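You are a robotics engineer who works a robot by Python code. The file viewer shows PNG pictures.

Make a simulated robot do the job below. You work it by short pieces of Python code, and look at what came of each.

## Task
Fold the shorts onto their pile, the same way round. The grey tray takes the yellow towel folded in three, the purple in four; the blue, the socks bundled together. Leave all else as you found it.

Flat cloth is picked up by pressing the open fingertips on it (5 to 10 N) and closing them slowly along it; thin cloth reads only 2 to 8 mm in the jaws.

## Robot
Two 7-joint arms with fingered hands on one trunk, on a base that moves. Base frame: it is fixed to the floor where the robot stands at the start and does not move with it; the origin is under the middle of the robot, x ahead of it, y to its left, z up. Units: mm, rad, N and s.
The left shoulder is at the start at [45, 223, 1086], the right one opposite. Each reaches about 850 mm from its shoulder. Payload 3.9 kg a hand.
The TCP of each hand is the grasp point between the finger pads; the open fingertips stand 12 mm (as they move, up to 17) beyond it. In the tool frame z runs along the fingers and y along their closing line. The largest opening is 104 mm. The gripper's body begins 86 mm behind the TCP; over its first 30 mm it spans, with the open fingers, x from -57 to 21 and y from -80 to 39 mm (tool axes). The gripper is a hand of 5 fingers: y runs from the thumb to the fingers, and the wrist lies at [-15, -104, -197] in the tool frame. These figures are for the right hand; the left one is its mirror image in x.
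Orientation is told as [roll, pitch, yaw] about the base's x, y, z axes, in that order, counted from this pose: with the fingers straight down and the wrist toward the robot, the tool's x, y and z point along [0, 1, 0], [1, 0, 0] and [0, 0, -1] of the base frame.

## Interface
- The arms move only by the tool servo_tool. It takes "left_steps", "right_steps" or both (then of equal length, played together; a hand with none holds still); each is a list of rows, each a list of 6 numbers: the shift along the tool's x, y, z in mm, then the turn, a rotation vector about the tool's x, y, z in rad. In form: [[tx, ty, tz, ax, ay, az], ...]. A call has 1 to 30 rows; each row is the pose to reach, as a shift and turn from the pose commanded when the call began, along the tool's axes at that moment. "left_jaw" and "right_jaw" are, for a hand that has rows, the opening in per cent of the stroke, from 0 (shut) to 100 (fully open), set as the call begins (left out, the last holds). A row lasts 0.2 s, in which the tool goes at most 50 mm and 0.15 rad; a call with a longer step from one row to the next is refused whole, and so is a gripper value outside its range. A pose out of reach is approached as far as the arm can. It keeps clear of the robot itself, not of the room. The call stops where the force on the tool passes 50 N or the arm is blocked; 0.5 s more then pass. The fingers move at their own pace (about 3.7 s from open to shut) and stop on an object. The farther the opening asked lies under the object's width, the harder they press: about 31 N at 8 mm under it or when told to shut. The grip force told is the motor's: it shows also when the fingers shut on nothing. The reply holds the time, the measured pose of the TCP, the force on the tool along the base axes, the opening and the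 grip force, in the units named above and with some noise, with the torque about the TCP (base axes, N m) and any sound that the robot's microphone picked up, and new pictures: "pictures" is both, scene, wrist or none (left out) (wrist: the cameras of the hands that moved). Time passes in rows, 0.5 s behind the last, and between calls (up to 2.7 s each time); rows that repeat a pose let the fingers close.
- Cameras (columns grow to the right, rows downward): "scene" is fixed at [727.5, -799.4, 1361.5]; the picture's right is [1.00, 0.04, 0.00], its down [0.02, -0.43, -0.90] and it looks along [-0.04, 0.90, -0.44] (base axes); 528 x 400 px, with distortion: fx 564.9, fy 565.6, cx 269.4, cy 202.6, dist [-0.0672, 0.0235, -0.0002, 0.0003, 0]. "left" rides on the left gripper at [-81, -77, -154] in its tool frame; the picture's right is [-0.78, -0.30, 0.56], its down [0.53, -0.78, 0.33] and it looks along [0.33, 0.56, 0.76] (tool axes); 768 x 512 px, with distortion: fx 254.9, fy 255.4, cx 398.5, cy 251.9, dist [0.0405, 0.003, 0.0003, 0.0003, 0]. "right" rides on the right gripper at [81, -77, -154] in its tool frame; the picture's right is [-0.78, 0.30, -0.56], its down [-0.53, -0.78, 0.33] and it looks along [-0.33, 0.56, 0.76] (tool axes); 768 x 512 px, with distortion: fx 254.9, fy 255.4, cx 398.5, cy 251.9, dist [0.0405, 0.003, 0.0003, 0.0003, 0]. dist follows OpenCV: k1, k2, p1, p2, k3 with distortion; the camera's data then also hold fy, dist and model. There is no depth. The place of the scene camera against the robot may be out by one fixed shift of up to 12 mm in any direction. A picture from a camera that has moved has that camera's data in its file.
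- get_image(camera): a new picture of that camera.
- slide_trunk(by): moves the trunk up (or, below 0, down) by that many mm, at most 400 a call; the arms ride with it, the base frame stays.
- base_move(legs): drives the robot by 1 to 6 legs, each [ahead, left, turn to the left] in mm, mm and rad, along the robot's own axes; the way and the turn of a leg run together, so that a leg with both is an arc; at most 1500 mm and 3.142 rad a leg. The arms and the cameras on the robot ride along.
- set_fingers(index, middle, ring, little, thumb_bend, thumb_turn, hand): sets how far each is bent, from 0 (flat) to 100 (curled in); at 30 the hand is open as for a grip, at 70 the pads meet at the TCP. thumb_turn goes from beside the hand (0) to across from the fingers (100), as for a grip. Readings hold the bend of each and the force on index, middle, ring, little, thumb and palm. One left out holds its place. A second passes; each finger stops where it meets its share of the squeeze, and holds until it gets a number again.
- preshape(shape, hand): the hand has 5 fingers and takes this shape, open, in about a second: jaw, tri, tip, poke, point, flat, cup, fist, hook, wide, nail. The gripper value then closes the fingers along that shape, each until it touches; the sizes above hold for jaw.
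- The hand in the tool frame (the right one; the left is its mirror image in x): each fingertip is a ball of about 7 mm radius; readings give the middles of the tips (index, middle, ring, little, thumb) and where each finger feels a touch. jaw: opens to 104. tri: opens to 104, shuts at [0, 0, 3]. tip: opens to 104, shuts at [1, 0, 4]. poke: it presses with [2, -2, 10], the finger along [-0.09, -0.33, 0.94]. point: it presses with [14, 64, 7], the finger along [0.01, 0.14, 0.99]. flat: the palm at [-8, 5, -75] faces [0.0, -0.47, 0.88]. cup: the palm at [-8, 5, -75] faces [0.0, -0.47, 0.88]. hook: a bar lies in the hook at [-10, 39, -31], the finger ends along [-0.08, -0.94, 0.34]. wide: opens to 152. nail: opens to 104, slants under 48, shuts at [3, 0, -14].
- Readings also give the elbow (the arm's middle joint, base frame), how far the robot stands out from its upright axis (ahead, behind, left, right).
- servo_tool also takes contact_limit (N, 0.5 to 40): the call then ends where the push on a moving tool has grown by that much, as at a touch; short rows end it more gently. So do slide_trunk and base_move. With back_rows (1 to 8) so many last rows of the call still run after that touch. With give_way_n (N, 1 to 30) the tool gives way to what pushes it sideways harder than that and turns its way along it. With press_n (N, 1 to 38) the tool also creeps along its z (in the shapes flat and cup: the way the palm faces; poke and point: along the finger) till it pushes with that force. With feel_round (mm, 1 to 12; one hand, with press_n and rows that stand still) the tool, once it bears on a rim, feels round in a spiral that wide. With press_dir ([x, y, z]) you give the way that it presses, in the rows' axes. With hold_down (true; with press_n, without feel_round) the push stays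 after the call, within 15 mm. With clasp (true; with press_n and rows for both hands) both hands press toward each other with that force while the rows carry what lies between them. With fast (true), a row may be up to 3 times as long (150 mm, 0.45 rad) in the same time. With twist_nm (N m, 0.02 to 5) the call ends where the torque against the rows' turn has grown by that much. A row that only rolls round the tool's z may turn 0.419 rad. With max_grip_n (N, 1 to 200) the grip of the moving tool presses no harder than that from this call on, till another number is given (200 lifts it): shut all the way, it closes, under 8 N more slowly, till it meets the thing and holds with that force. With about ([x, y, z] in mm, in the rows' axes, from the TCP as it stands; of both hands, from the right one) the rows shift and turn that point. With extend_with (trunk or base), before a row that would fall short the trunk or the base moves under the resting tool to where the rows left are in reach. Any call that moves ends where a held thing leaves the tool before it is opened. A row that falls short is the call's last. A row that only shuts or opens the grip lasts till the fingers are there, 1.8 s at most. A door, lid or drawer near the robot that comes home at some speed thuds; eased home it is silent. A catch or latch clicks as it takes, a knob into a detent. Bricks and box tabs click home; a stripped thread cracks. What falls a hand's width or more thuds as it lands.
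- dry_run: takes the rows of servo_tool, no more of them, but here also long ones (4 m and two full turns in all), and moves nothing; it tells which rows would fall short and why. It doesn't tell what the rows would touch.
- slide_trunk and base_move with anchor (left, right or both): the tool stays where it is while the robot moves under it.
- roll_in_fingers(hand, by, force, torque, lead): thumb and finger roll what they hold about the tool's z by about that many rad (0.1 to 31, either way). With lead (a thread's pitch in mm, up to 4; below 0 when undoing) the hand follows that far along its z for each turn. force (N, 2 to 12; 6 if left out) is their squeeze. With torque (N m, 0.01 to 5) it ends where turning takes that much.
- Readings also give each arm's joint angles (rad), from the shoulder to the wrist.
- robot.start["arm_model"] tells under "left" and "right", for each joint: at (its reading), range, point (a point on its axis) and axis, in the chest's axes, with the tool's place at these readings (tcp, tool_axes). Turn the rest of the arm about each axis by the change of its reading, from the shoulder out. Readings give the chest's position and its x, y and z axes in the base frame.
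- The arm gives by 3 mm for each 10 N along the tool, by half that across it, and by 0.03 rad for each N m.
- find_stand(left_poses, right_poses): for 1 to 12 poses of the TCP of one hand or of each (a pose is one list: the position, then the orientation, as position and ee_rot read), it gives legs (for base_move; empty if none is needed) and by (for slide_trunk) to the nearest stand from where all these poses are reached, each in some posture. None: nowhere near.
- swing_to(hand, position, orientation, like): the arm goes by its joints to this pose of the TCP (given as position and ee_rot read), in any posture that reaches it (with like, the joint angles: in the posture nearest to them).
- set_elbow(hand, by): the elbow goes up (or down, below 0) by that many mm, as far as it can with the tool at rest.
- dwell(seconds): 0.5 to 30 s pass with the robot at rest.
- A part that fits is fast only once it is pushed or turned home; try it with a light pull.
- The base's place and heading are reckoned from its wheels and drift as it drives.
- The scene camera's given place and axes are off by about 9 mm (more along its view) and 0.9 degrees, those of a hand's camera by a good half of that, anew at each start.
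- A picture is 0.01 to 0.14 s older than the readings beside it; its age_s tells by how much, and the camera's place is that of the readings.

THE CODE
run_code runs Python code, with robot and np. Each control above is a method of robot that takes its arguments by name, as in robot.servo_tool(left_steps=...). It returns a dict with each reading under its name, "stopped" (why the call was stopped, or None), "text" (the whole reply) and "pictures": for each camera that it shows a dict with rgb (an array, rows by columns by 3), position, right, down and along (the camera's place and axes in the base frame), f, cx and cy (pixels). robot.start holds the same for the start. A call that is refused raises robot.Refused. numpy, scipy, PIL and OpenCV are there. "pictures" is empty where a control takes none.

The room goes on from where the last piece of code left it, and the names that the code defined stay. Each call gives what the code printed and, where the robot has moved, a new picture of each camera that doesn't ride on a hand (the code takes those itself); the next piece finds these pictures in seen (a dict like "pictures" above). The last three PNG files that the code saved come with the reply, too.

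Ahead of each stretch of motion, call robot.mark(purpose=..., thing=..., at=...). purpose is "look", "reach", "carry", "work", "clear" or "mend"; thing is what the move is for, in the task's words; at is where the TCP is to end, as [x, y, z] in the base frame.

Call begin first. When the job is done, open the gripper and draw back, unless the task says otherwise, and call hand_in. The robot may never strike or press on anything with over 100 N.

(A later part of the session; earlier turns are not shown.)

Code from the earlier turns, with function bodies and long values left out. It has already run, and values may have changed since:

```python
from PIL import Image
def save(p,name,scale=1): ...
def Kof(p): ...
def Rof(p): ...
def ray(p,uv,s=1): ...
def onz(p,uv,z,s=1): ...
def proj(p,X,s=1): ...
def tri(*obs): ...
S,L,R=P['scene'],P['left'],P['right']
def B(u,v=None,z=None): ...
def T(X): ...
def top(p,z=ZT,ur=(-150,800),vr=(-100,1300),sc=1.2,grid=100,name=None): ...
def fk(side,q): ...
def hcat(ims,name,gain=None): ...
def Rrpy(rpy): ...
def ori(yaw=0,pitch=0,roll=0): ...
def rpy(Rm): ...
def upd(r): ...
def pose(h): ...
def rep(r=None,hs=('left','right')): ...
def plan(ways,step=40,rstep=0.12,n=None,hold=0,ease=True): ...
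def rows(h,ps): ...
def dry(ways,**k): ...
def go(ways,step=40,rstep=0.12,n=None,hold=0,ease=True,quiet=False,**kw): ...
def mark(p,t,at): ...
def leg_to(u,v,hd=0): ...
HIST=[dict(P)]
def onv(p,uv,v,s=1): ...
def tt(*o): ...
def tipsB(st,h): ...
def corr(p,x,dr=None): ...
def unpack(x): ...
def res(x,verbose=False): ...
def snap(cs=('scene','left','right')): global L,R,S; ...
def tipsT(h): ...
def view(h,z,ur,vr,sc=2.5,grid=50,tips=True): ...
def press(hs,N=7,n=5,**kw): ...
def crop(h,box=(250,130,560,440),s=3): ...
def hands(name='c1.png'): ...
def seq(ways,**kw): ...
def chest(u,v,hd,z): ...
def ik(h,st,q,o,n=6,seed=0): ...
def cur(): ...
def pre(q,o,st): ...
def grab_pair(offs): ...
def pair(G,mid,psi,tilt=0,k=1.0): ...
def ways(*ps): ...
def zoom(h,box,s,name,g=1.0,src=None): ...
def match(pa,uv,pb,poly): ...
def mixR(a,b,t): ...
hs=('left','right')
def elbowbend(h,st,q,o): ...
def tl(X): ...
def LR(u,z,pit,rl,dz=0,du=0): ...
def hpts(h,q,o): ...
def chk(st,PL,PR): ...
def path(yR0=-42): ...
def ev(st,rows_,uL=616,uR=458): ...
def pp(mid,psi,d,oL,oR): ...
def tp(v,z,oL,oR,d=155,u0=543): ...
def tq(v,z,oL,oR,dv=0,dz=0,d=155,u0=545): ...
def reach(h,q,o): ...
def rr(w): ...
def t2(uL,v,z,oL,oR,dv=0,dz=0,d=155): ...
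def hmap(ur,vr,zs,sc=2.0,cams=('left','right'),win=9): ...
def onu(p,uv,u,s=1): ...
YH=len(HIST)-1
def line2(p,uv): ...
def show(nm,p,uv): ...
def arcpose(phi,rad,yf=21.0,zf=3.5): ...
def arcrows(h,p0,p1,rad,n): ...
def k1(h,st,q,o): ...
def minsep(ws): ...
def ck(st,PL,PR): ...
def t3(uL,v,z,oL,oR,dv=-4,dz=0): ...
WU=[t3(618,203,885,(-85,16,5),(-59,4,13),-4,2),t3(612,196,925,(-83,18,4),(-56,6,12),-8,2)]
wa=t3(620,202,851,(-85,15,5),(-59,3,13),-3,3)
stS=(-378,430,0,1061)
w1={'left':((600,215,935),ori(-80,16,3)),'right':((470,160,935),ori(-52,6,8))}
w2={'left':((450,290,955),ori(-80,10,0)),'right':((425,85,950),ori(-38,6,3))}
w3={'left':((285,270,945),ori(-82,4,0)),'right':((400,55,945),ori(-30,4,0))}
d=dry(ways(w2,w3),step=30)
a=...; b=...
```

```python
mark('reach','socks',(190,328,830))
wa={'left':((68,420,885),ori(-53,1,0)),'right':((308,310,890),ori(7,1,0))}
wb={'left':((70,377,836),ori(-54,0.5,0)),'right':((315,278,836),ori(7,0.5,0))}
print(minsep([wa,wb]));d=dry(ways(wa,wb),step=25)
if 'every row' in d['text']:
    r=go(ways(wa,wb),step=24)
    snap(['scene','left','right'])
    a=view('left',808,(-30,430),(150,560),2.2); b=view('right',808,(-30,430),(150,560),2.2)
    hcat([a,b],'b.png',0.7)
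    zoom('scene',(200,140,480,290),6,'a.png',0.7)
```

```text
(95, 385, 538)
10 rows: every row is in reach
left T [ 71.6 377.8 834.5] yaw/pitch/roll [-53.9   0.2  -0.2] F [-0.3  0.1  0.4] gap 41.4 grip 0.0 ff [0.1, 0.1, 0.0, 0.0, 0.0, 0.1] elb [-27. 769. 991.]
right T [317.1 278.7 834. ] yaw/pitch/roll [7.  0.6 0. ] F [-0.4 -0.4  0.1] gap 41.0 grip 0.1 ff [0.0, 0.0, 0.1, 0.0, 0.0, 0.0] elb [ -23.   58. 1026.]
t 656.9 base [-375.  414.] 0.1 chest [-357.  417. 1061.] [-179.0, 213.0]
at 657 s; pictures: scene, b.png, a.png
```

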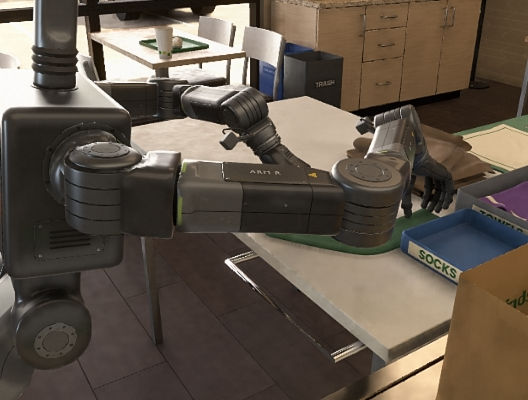

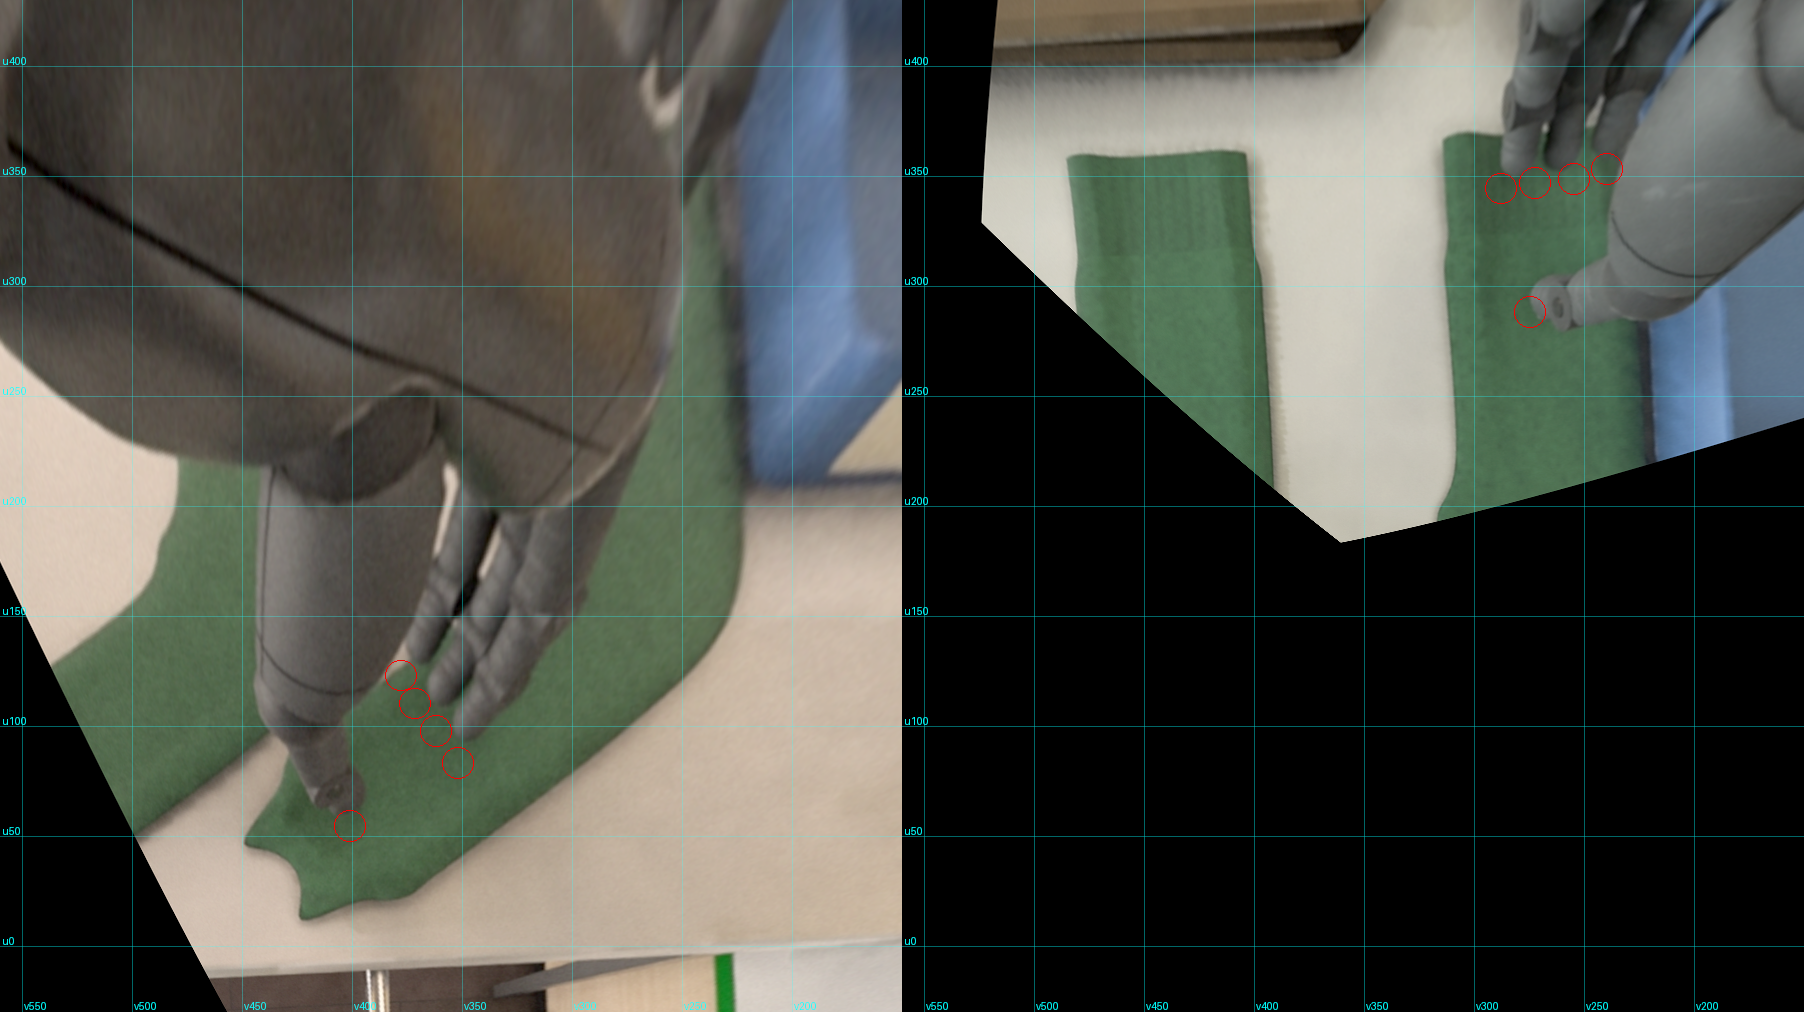

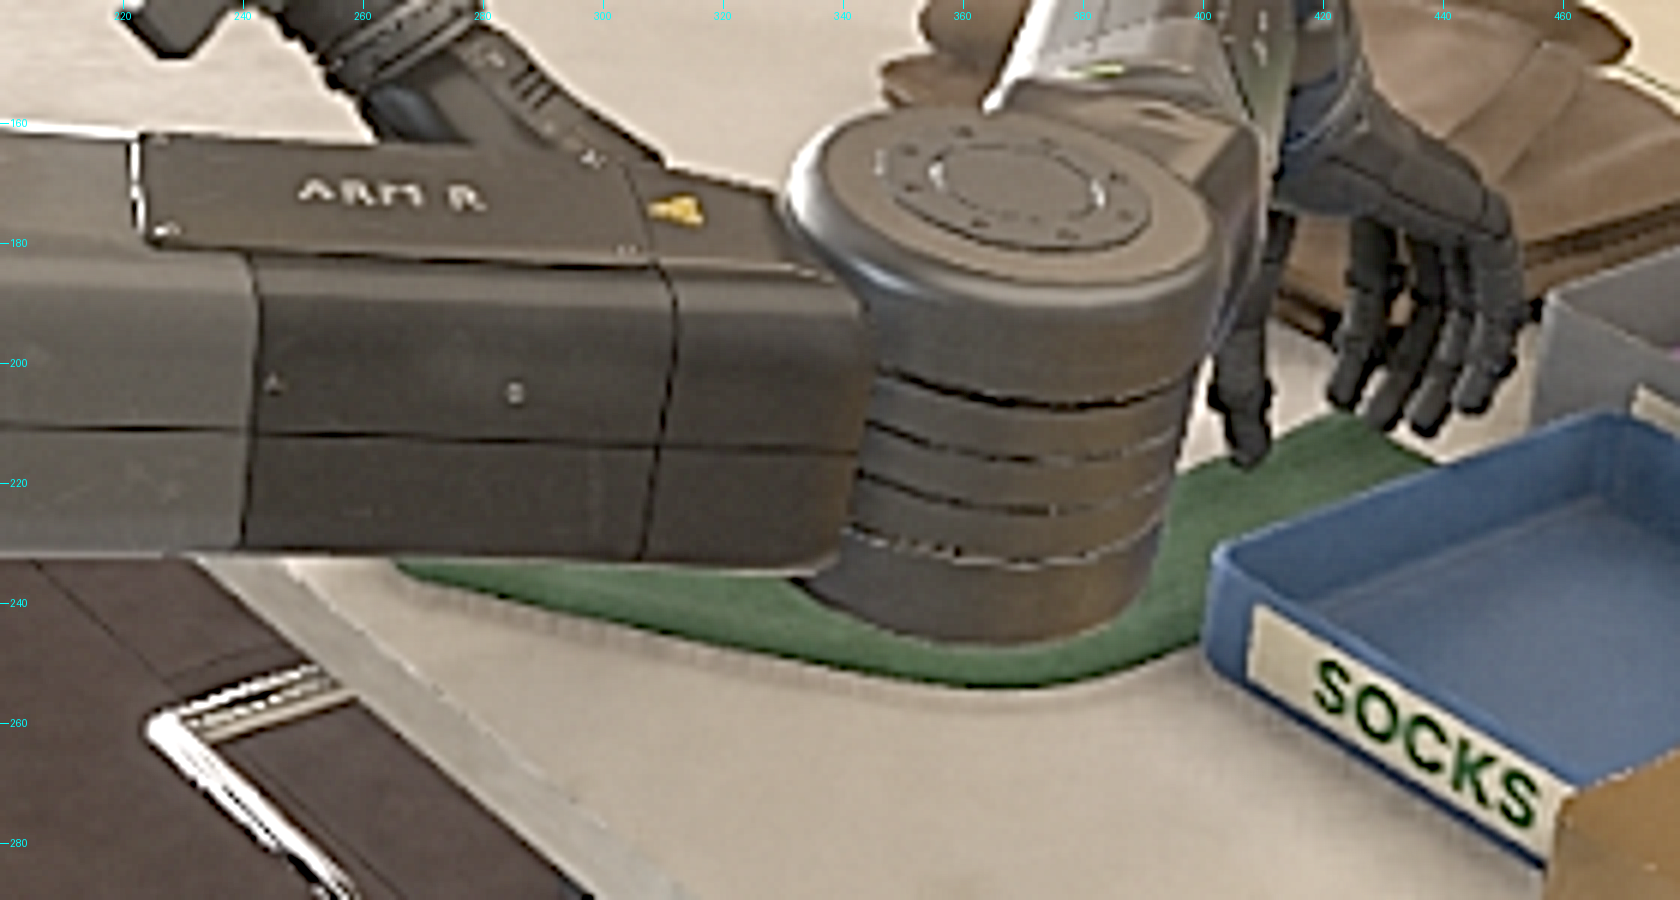

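```python
r=go({'left':[((71,377.5,824),ori(-54,0.5,0))],'right':[((316,278,824),ori(7,0.5,0))]},step=7)
press(hs,6,7)
ys=list(np.linspace(0,17,9)[1:])+[17]*2
r=upd(robot.servo_tool(left_steps=[[0,float(y),0,0,0,0] for y in ys],right_steps=[[0,-float(y),0,0,0,0] for y in ys],press_n=6,left_jaw=0,right_jaw=0,max_grip_n=14));rep(r)
snap(['scene','left','right']);hands()
a=view('left',808,(-30,430),(150,560),2.2); b=view('right',808,(-30,430),(150,560),2.2)
hcat([a,b],'b.png',0.7)
```

```text
left T [ 71.9 377.7 825.2] yaw/pitch/roll [-53.9   0.6  -0. ] F [ 0.  -0.1  0.5] gap 41.4 grip 0.1 ff [0.1, 0.0, 0.1, 0.0, 0.0, 0.0] elb [-30. 770. 985.]
right T [316.5 278.1 824.1] yaw/pitch/roll [7.  0.6 0. ] F [-0.3 -0.5  0.3] gap 41.0 grip 0.1 ff [0.0, 0.1, 0.0, 0.0, 0.0, 0.0] elb [ -24.   57. 1025.]
t 657.8 base [-375.  414.] 0.1 chest [-358.  417. 1062.] [-179.0, 213.0]
left T [ 71.4 377.2 813.1] yaw/pitch/roll [-53.9   0.8   0.1] F [-0.   0.1  7.6] gap 42.1 grip 0.1 ff [0.0, 0.1, 0.1, 0.0, 0.0, 0.0] elb [-31. 770. 977.]
right T [316.4 278.5 813.5] yaw/pitch/roll [7.  0.7 0.1] F [-0.4 -1.3  5.3] gap 41.4 grip 0.1 ff [0.1, 0.1, 0.0, 0.0, 0.0, 0.0] elb [ -24.   59. 1019.]
t 659.4 base [-375.  414.] 0.1 chest [-359.  417. 1062.] [-179.0, 213.0]
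left T [ 81.9 363.8 813.6] yaw/pitch/roll [-53.9   0.7   0.1] F [0.  0.6 5.8] gap 0.0 grip 14.1 ff [0.0, 0.1, 0.1, 0.0, 0.0, 0.1] elb [-25. 756. 977.]
right T [300.2 277.3 814.6] yaw/pitch/roll [7.  0.3 0.1] F [-0.7  0.2  6.7] gap 0.0 grip 13.5 ff [0.0, 0.0, 0.0, 0.0, 0.0, 0.0] elb [ -29.   47. 1019.]
t 662.0 base [-375.  414.] 0.1 chest [-359.  418. 1062.] [-179.0, 213.0]
at 662 s; pictures: scene, c1.png, b.png
```

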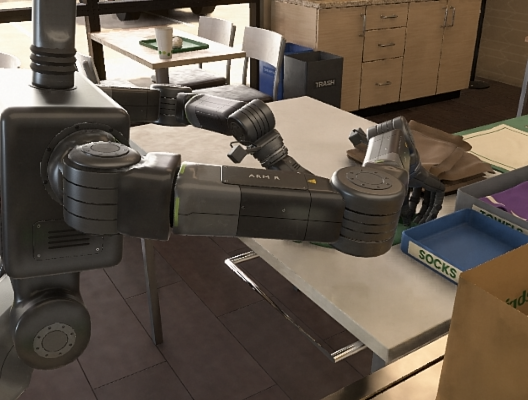

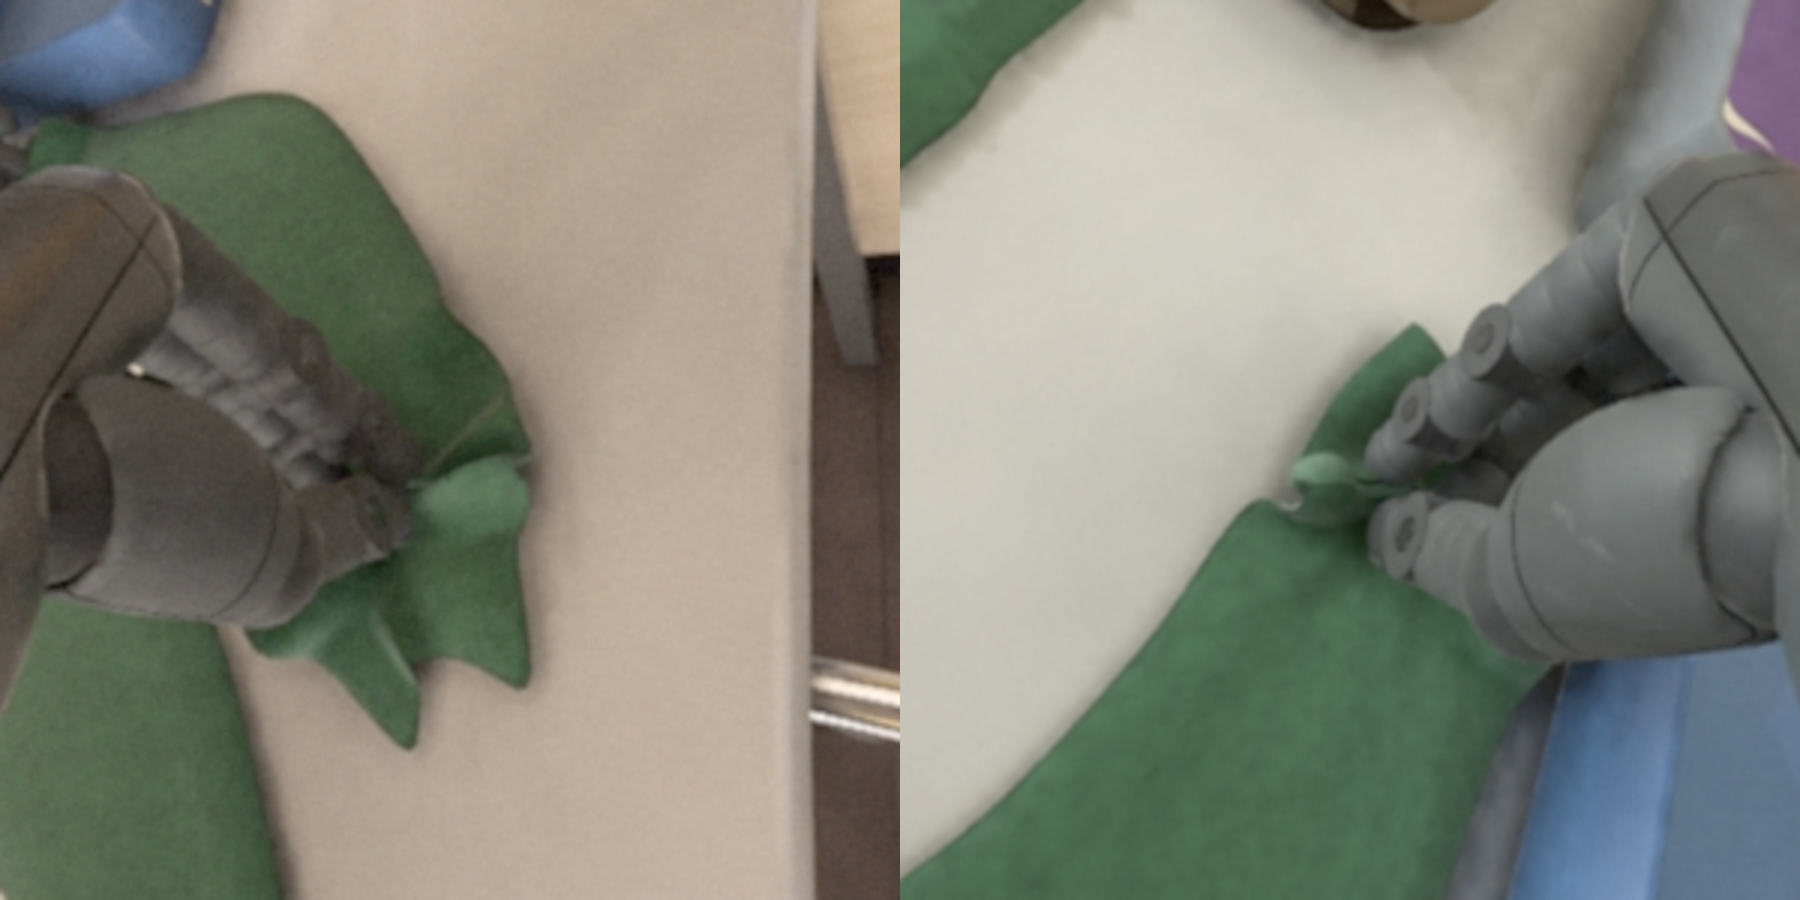

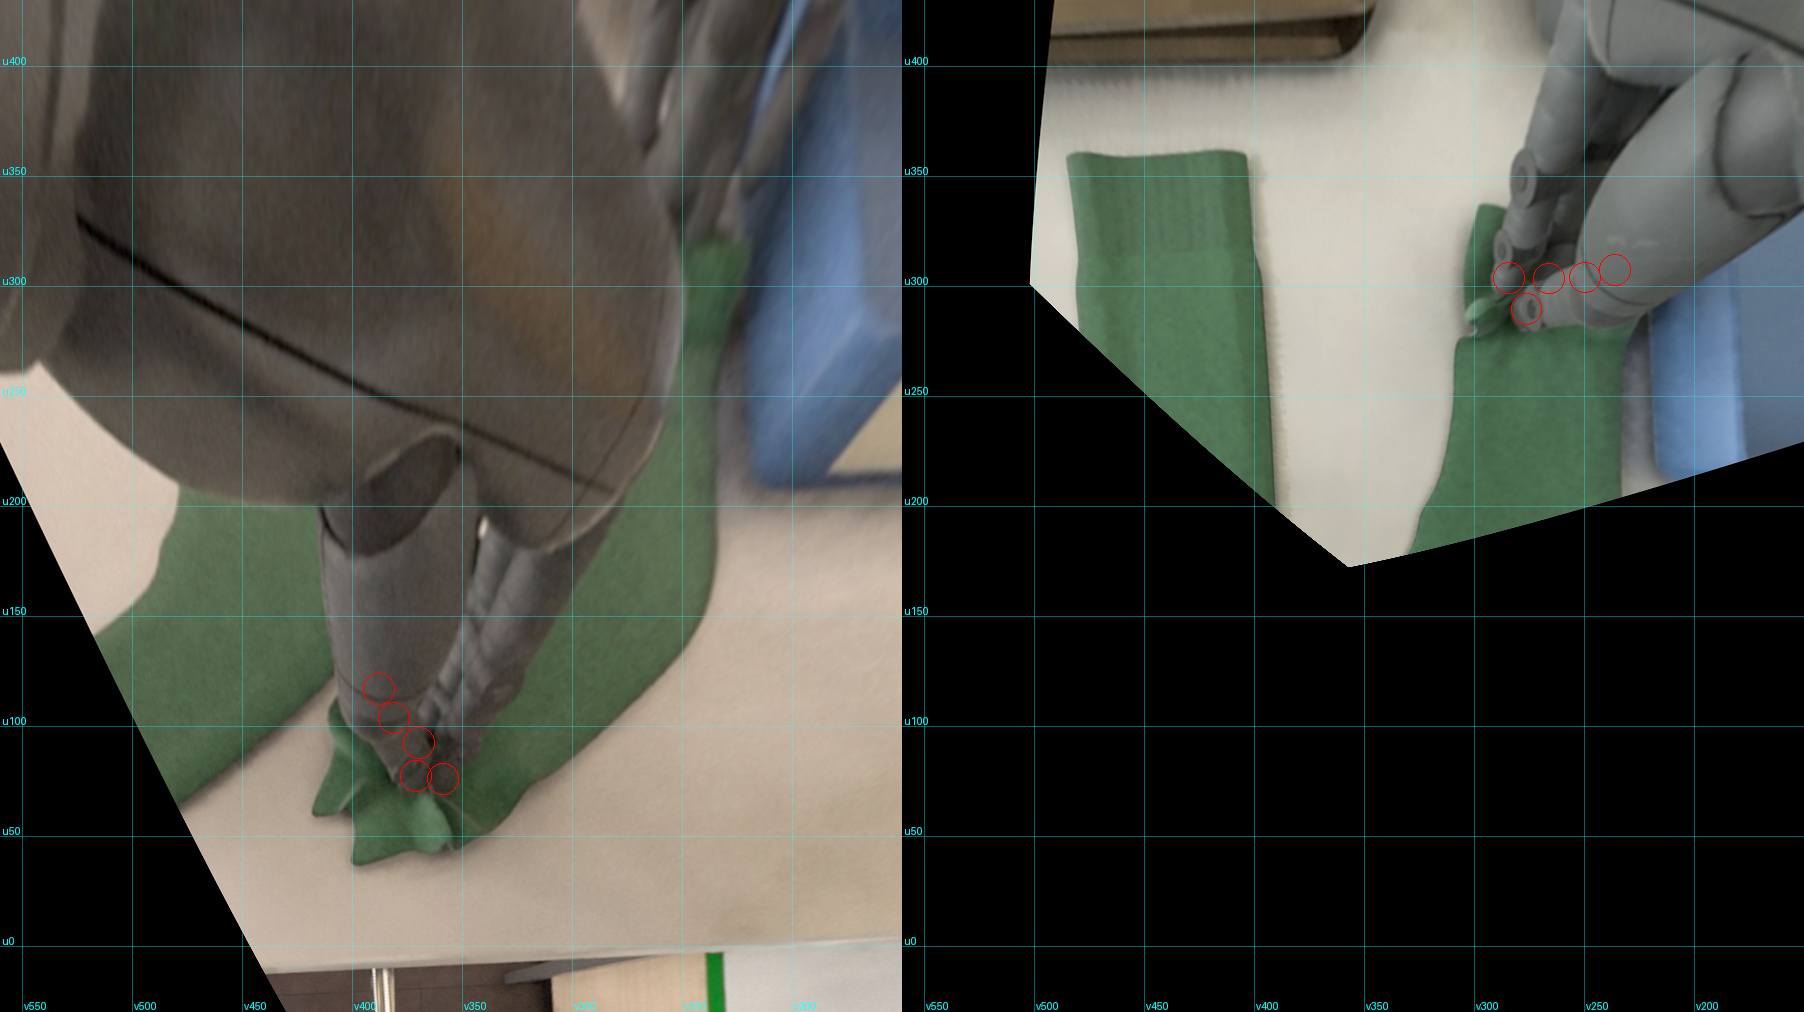

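```python
mark('carry','socks',(184,496,824))
pL,pR=np.array([82,364,0.]),np.array([300,277,0.]);oL,oR=ori(-54,0.5,0),ori(6,0.5,0)
def sk(du,dv,z,k=0):
    e=np.array([0.929,-0.371,0])*k
    return {'left':(tuple(pL+[du,dv,z]-e),oL),'right':(tuple(pR+[du,dv,z]+e),oR)}
W=[sk(0,10,850),sk(-6,45,892),sk(-20,95,903),sk(-26,122,893)]
print(minsep(W));d=dry(ways(*W,sk(-7,175,824)),step=15)
if 'every row' in d['text']:
    r=go(ways(*W),step=14)
    snap(['scene','left','right'])
    hcat([Image.fromarray(L['rgb']),Image.fromarray(R['rgb'])],'c.png',0.8)
    a=view('left',808,(-30,430),(250,660),2.2); b=view('right',808,(-30,430),(250,660),2.2)
    hcat([a,b],'b.png',0.7)
```

```text
(94, 399, 523)
20 rows: every row is in reach
left T [ 56.  485.7 890.7] yaw/pitch/roll [-53.9   0.6  -0. ] F [ 0.1 -0.1  0. ] gap 0.0 grip 14.0 ff [0.0, 0.0, 0.1, 0.0, 0.1, 0.0] elb [ -82.  862. 1017.]
right T [273.  397.6 888.4] yaw/pitch/roll [ 5.8  0.4 -0.2] F [-0.3 -0.6  0.2] gap 0.0 grip 14.3 ff [0.1, 0.0, 0.0, 0.0, 0.0, 0.0] elb [  -0.  121. 1055.]
t 666.5 base [-375.  414.] 0.1 chest [-357.  418. 1060.] [-179.0, 213.0]
at 667 s; pictures: scene, c.png, b.png
```

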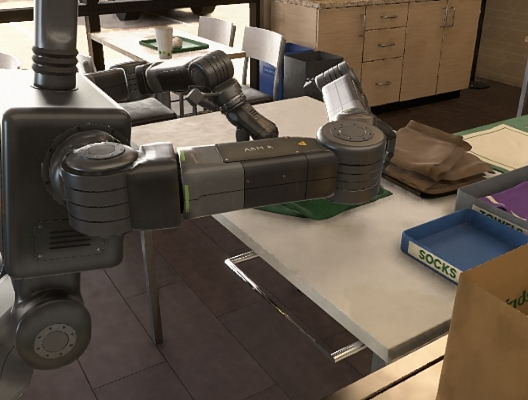

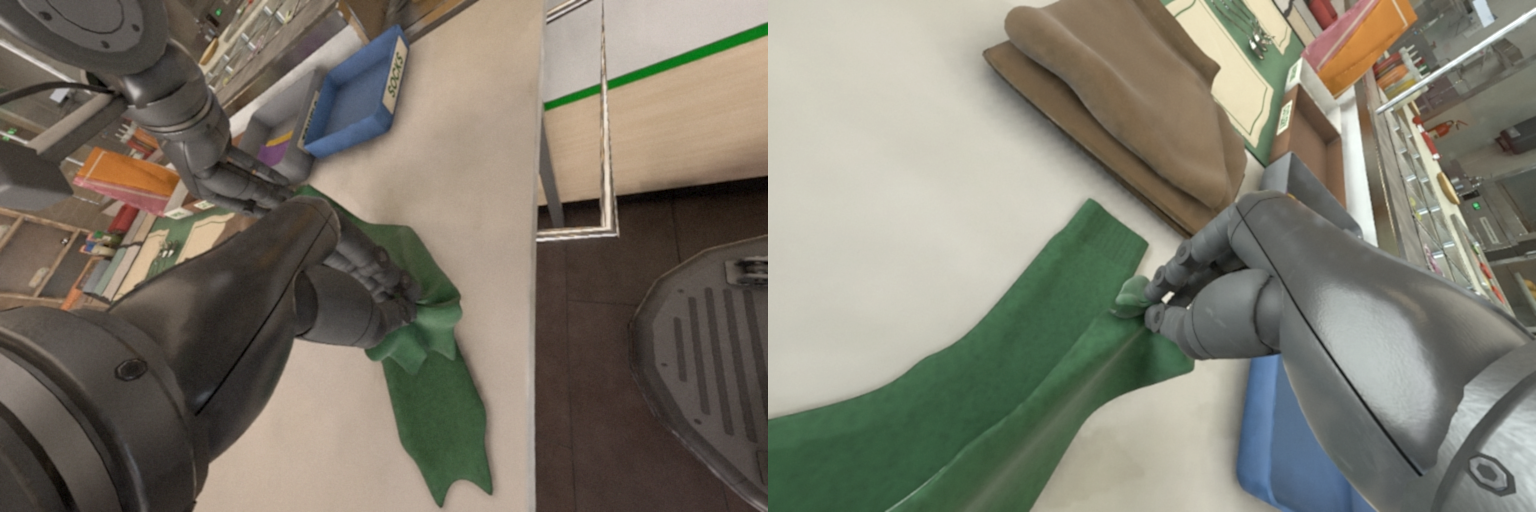

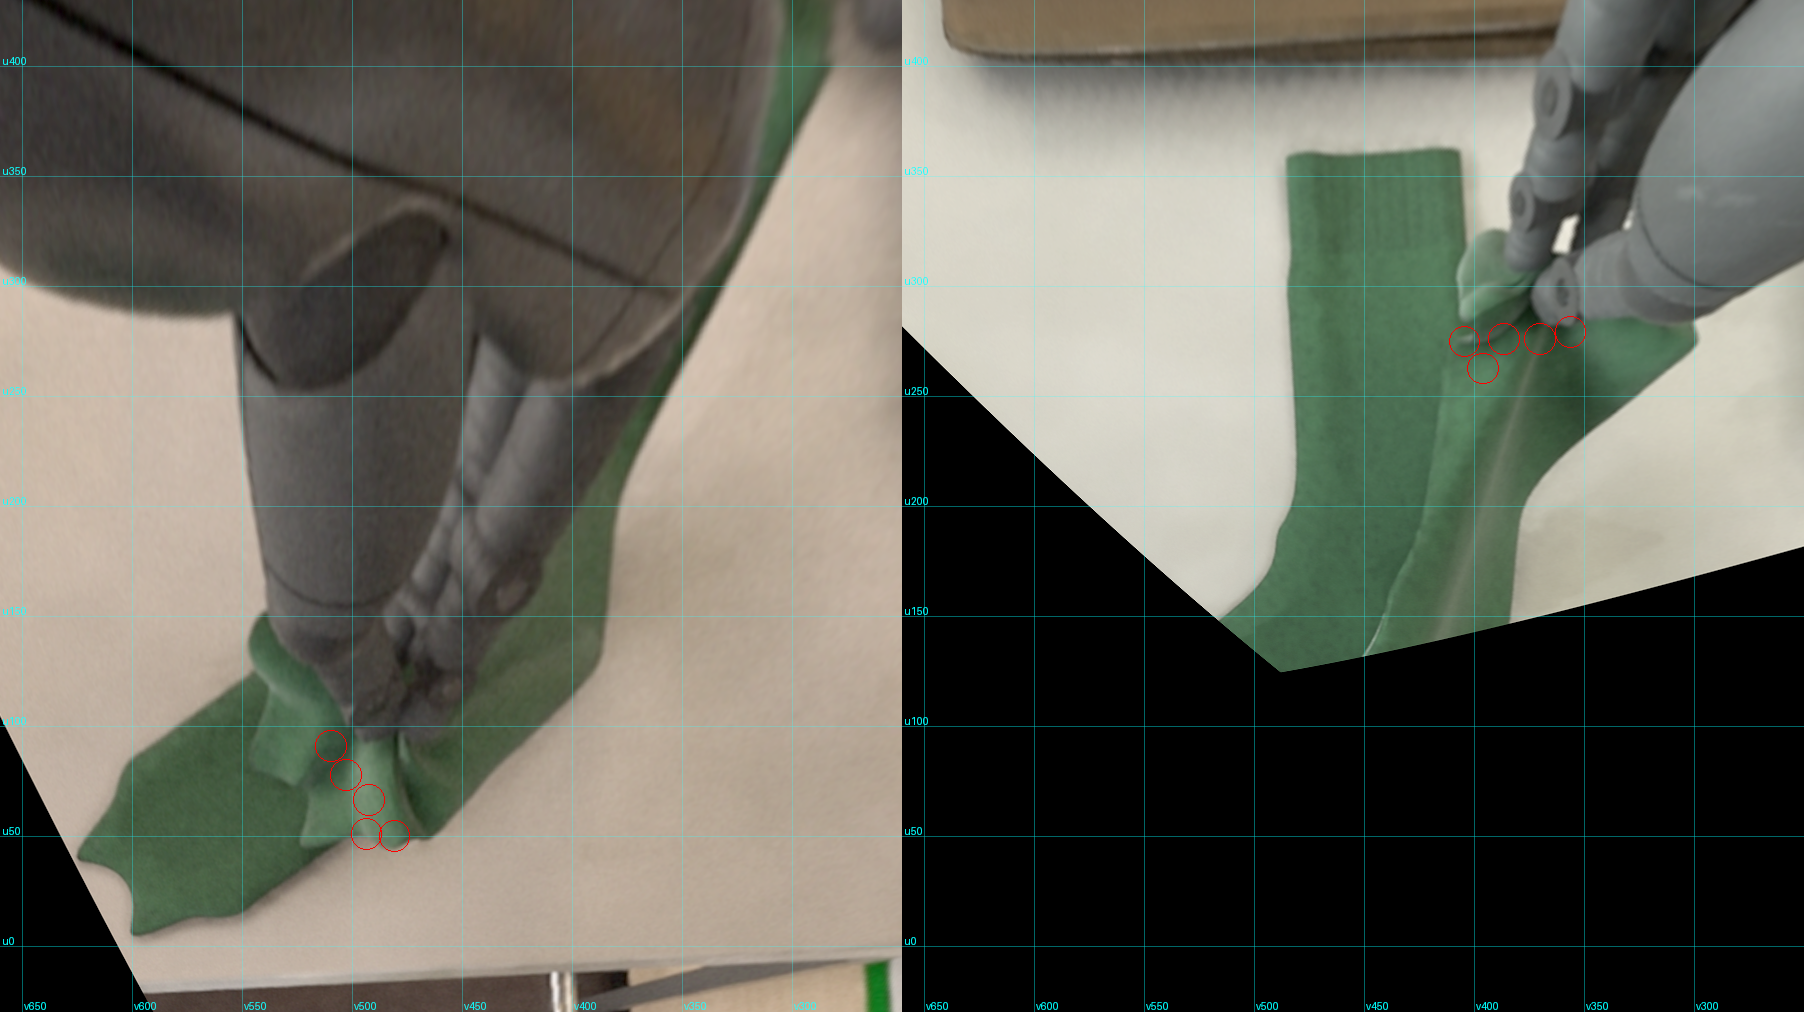

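```python
def sk2(du,dv,z,pl,pr):
    return {'left':(tuple(pL+[du,dv,z]),ori(-54,pl,0)),'right':(tuple(pR+[du,dv,z]),ori(4,pr,0))}
W=[sk2(-14,150,872,-8,14),sk2(-7,168,848,-10,22),sk2(-6,174,827,-6,14)]
d=dry(ways(*W),step=10)
if 'every row' in d['text']:
    r=go(ways(*W),step=10,rstep=0.08)
    snap(['scene','left','right'])
    hcat([Image.fromarray(L['rgb']),Image.fromarray(R['rgb'])],'c.png',0.8)
    a=view('left',812,(-30,430),(300,680),2.2); b=view('right',812,(-30,430),(300,680),2.2)
    hcat([a,b],'b.png',0.7)
```

```text
11 rows: every row is in reach
left T [ 76.5 538.  826.6] yaw/pitch/roll [-54.4  -6.3   0.2] F [ 0.  -0.3  0.3] gap 0.0 grip 14.1 ff [0.0, 0.0, 0.0, 0.1, 0.0, 0.0] elb [-103.  878.  998.]
right T [293.8 451.2 826.7] yaw/pitch/roll [ 4.1 14.   0.3] F [-0.4 -0.6  0.3] gap 0.0 grip 13.9 ff [0.1, 0.0, 0.1, 0.0, 0.1, 0.0] elb [   4.  156. 1016.]
t 669.5 base [-375.  414.] 0.1 chest [-358.  419. 1061.] [-179.0, 213.0]
at 670 s; pictures: scene, c.png, b.png
```

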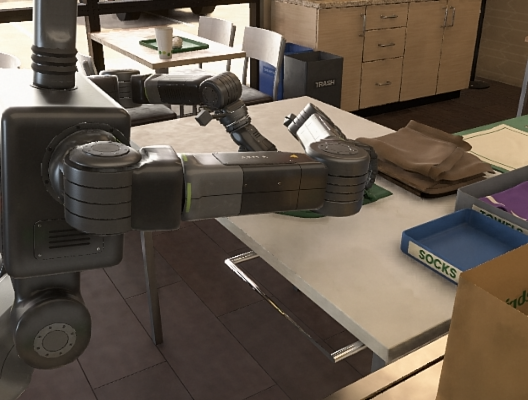

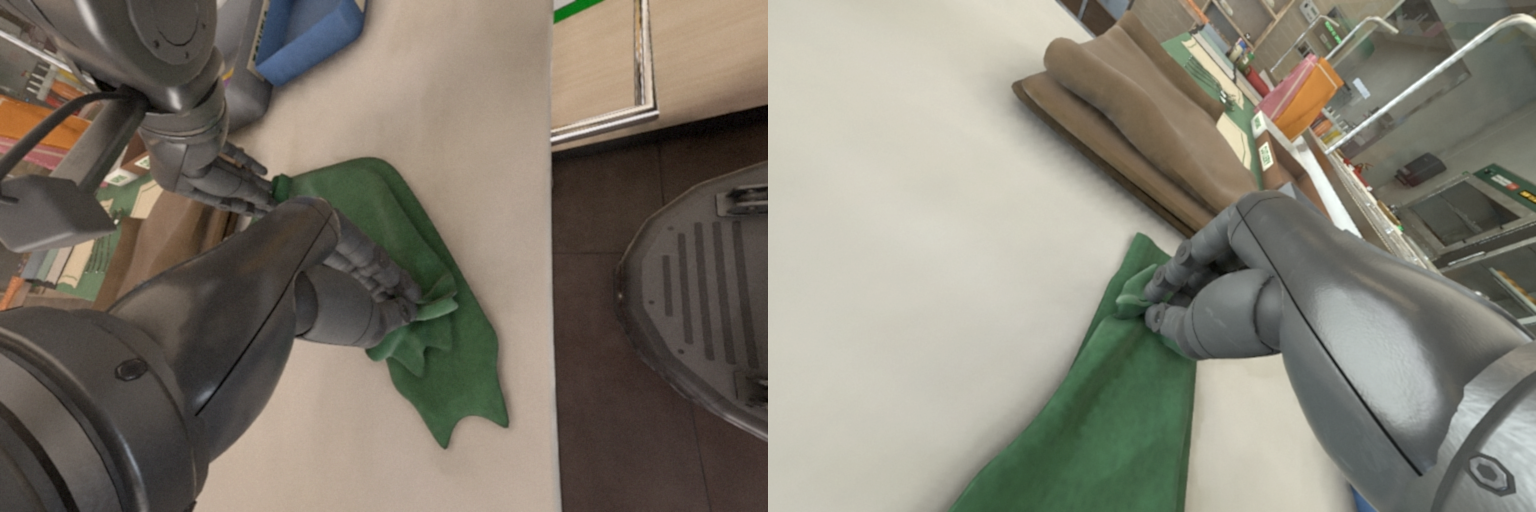

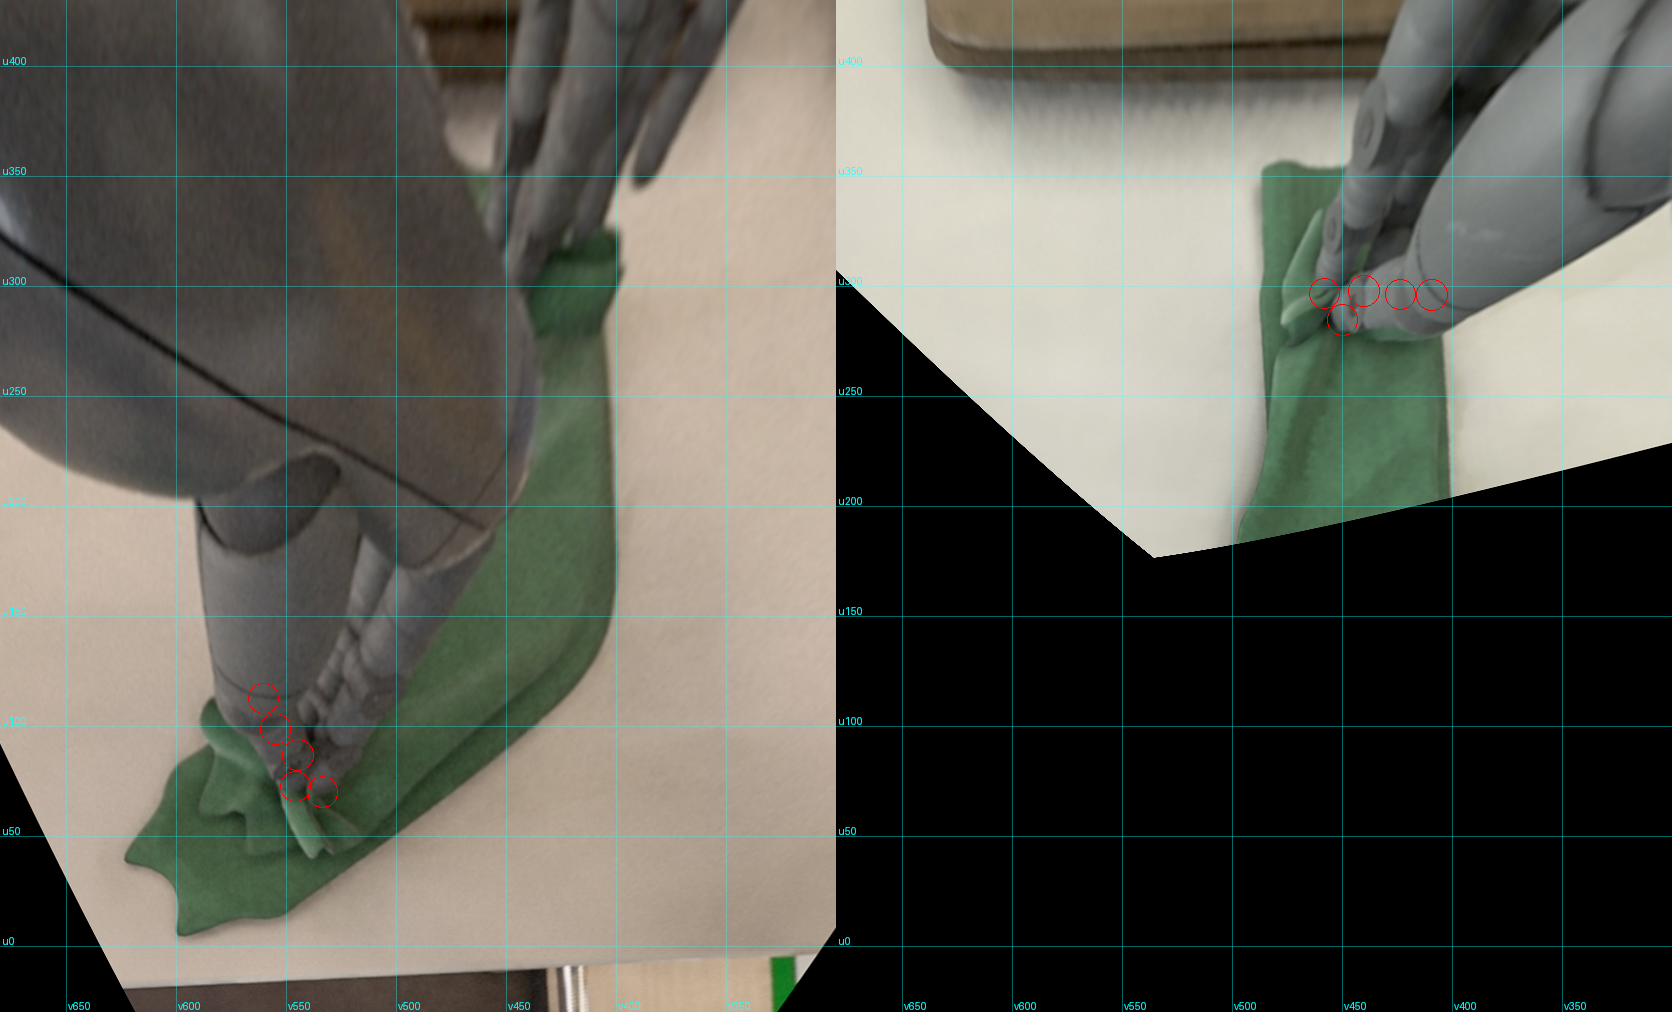

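```python
mark('clear','socks',(184,496,870))
wa={'left':((74,539,820),ori(-54,0,0)),'right':((295,450,820),ori(4,1,0))}
wb={'left':((62,550,820),ori(-54,0,0)),'right':((311,449,820),ori(4,1,0))}
wc={'left':((58,556,868),ori(-54,0,0)),'right':((308,440,880),ori(4,1,0))}
r=seq({h:[(*wa[h],2)] for h in hs})
r=seq({h:[(*wb[h],6),(*wb[h],1),(*wc[h],5)] for h in hs},left_jaw=42,right_jaw=42)
snap(['scene','left','right'])
hcat([Image.fromarray(L['rgb']),Image.fromarray(R['rgb'])],'c.png',0.8)
a=view('left',812,(-30,430),(300,680),2.2); b=view('right',812,(-30,430),(300,680),2.2)
hcat([a,b],'b.png',0.7)
```

```text
left T [ 73.6 539.9 819.9] yaw/pitch/roll [-53.9   0.3  -0.4] F [0.1 0.  0.9] gap 0.0 grip 14.2 ff [0.0, 0.1, 0.1, 0.0, 0.0, 0.0] elb [-126.  895.  989.]
right T [295.1 450.3 820.3] yaw/pitch/roll [ 4.1  1.  -0.2] F [-0.4 -0.4  1.2] gap 0.0 grip 13.8 ff [0.1, 0.1, 0.0, 0.0, 0.1, 0.0] elb [   7.  183. 1023.]
t 670.5 base [-375.  414.] 0.1 chest [-358.  419. 1061.] [-179.0, 213.0]
left T [ 58.  555.3 867.6] yaw/pitch/roll [-53.9   0.1   0. ] F [ 0.1  0.  -0.1] gap 43.9 grip 0.1 ff [0.0, 0.0, 0.1, 0.1, 0.0, 0.0] elb [-137.  909. 1015.]
right T [307.8 440.3 880. ] yaw/pitch/roll [ 4.1  1.2 -0.2] F [-0.3 -0.5  0. ] gap 43.6 grip 0.1 ff [0.0, 0.0, 0.1, 0.0, 0.1, 0.1] elb [   8.  182. 1054.]
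t 673.4 base [-375.  414.] 0.1 chest [-357.  419. 1060.] [-179.0, 213.0]
at 673 s; pictures: scene, c.png, b.png
```

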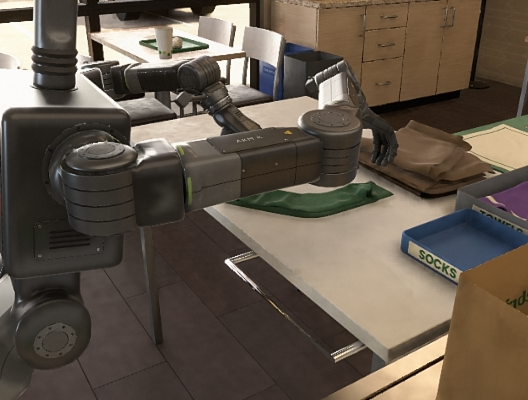

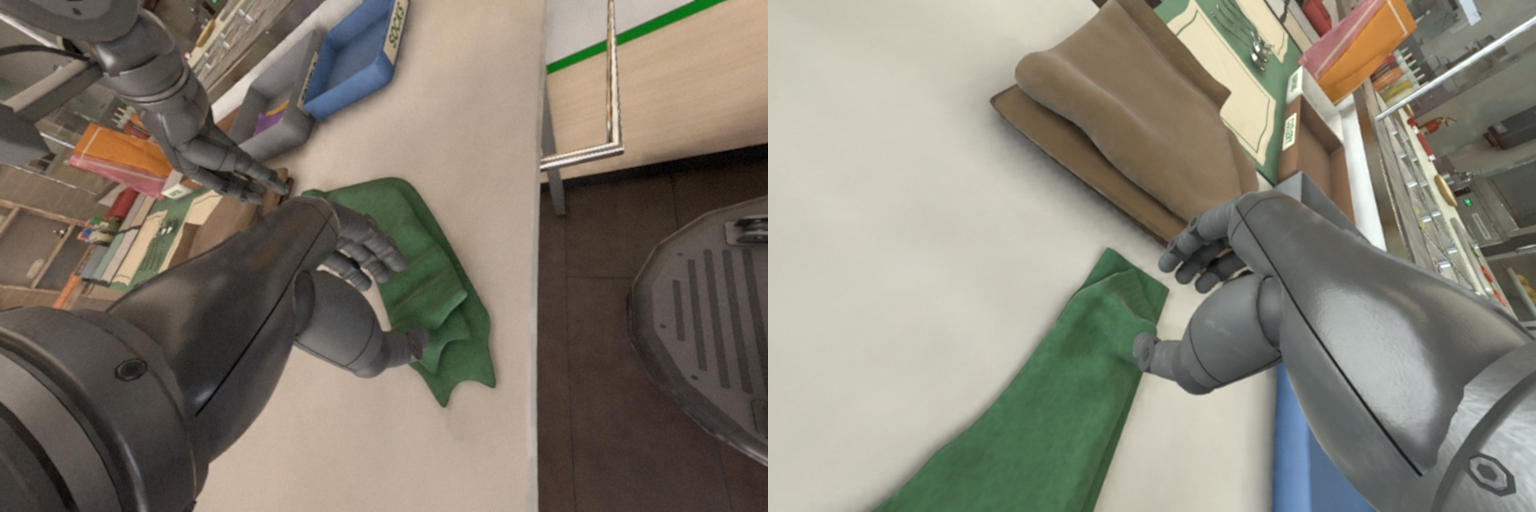

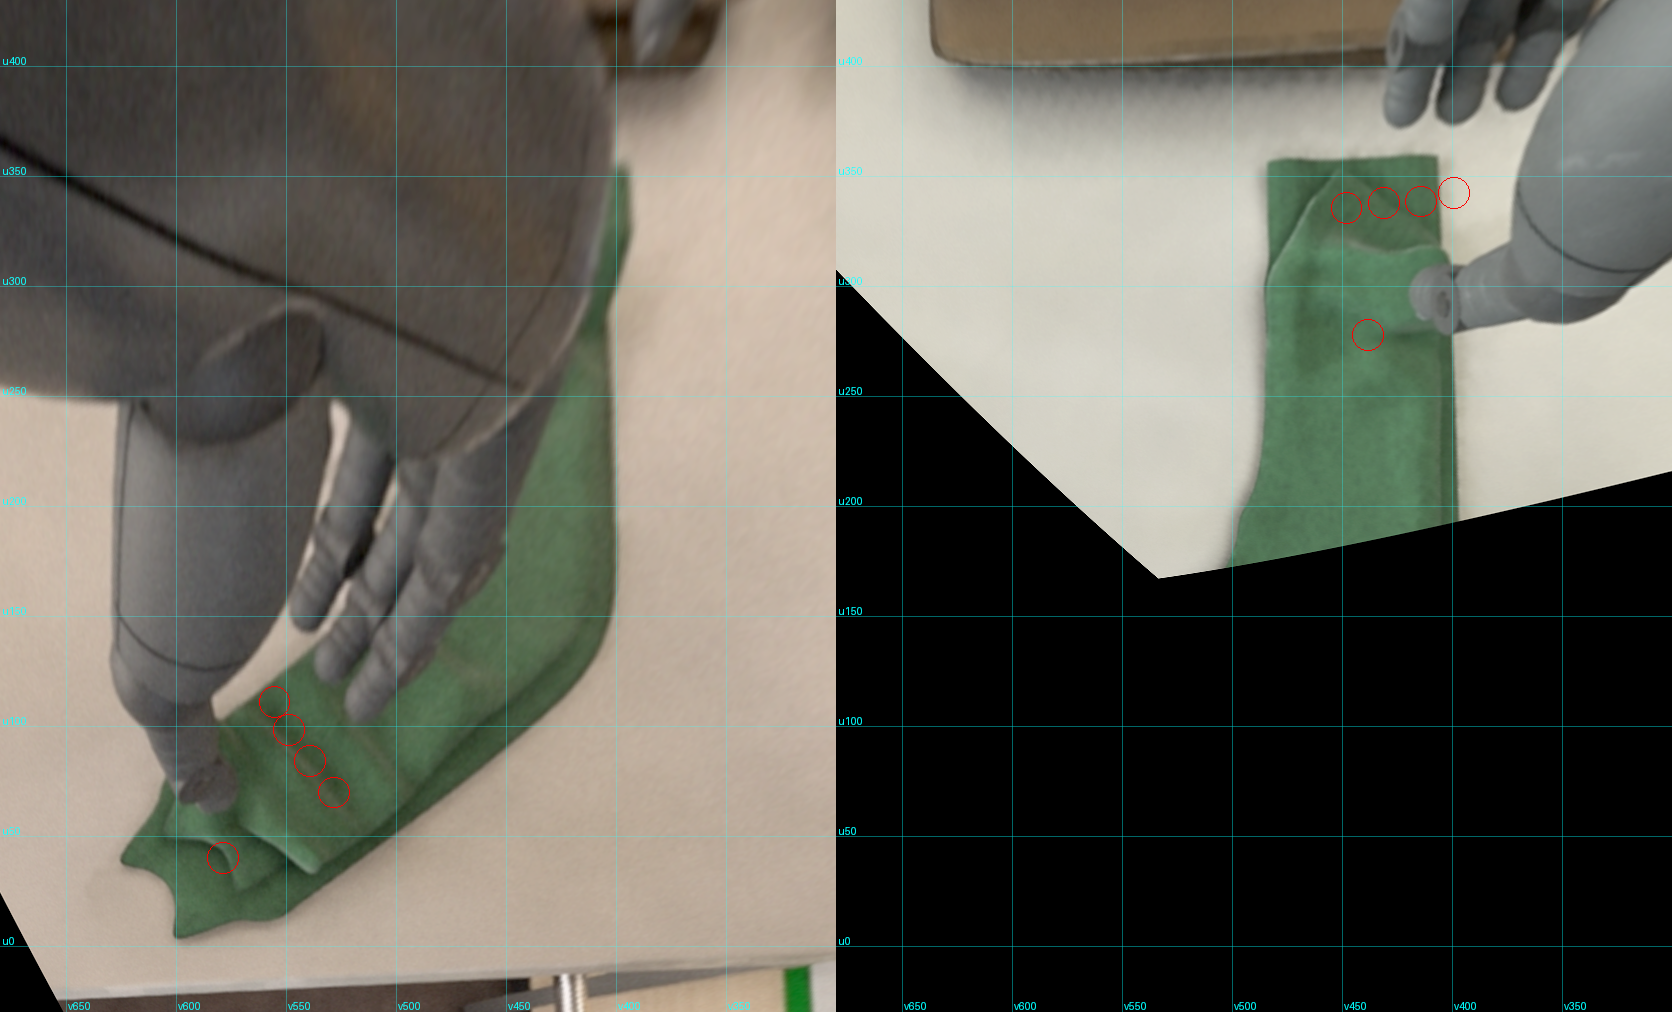

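```python
stS=(*cur(),1061)
T0=np.array([30,600.]);e1=np.array([0.594,-0.805])
def fs(s,z,off=0): p=T0+e1*s+np.array([0.805,0.594])*off;return (p[0],p[1],z)
print(fs(45,815),fs(138,815),fs(200,815))
for nm,h,q,o in [('A0','left',fs(45,815),ori(-54,0,0)),('A1','left',fs(178,835),ori(-54,-20,0)),('B0 L','left',fs(138,815),ori(-54,0,0)),('B1 L','left',(200,443,840),ori(0,-20,0)),('B0 R','right',fs(138,815),ori(-54,0,0)),('B1 R','right',(200,443,840),ori(0,-20,0)),('C1','right',(120,443,830),ori(0,35,0))]:
    print(nm,k1(h,stS,q,o))
zoom('scene',(220,160,410,240),9,'a.png',0.7)
zoom('left',(360,170,520,420),5,'b.png',0.7)
```

```text
(np.float64(56.730000000000004), np.float64(563.775), 815) (np.float64(111.972), np.float64(488.90999999999997), 815) (np.float64(148.8), np.float64(439.0), 815)
A0 (333, 0.0, 0.35, 4)
A1 (476, 0.0, 0.5, 6)
B0 L (392, 0.0, 0.58, 4)
B1 L (524, 0.0, 0.5, 6)
B0 R (520, 0.0, 0.15, 2)
B1 R (545, 0.0, 0.5, 6)
C1 (361, 0.0, 0.36, 6)
at 673 s; pictures: a.png, b.png
```

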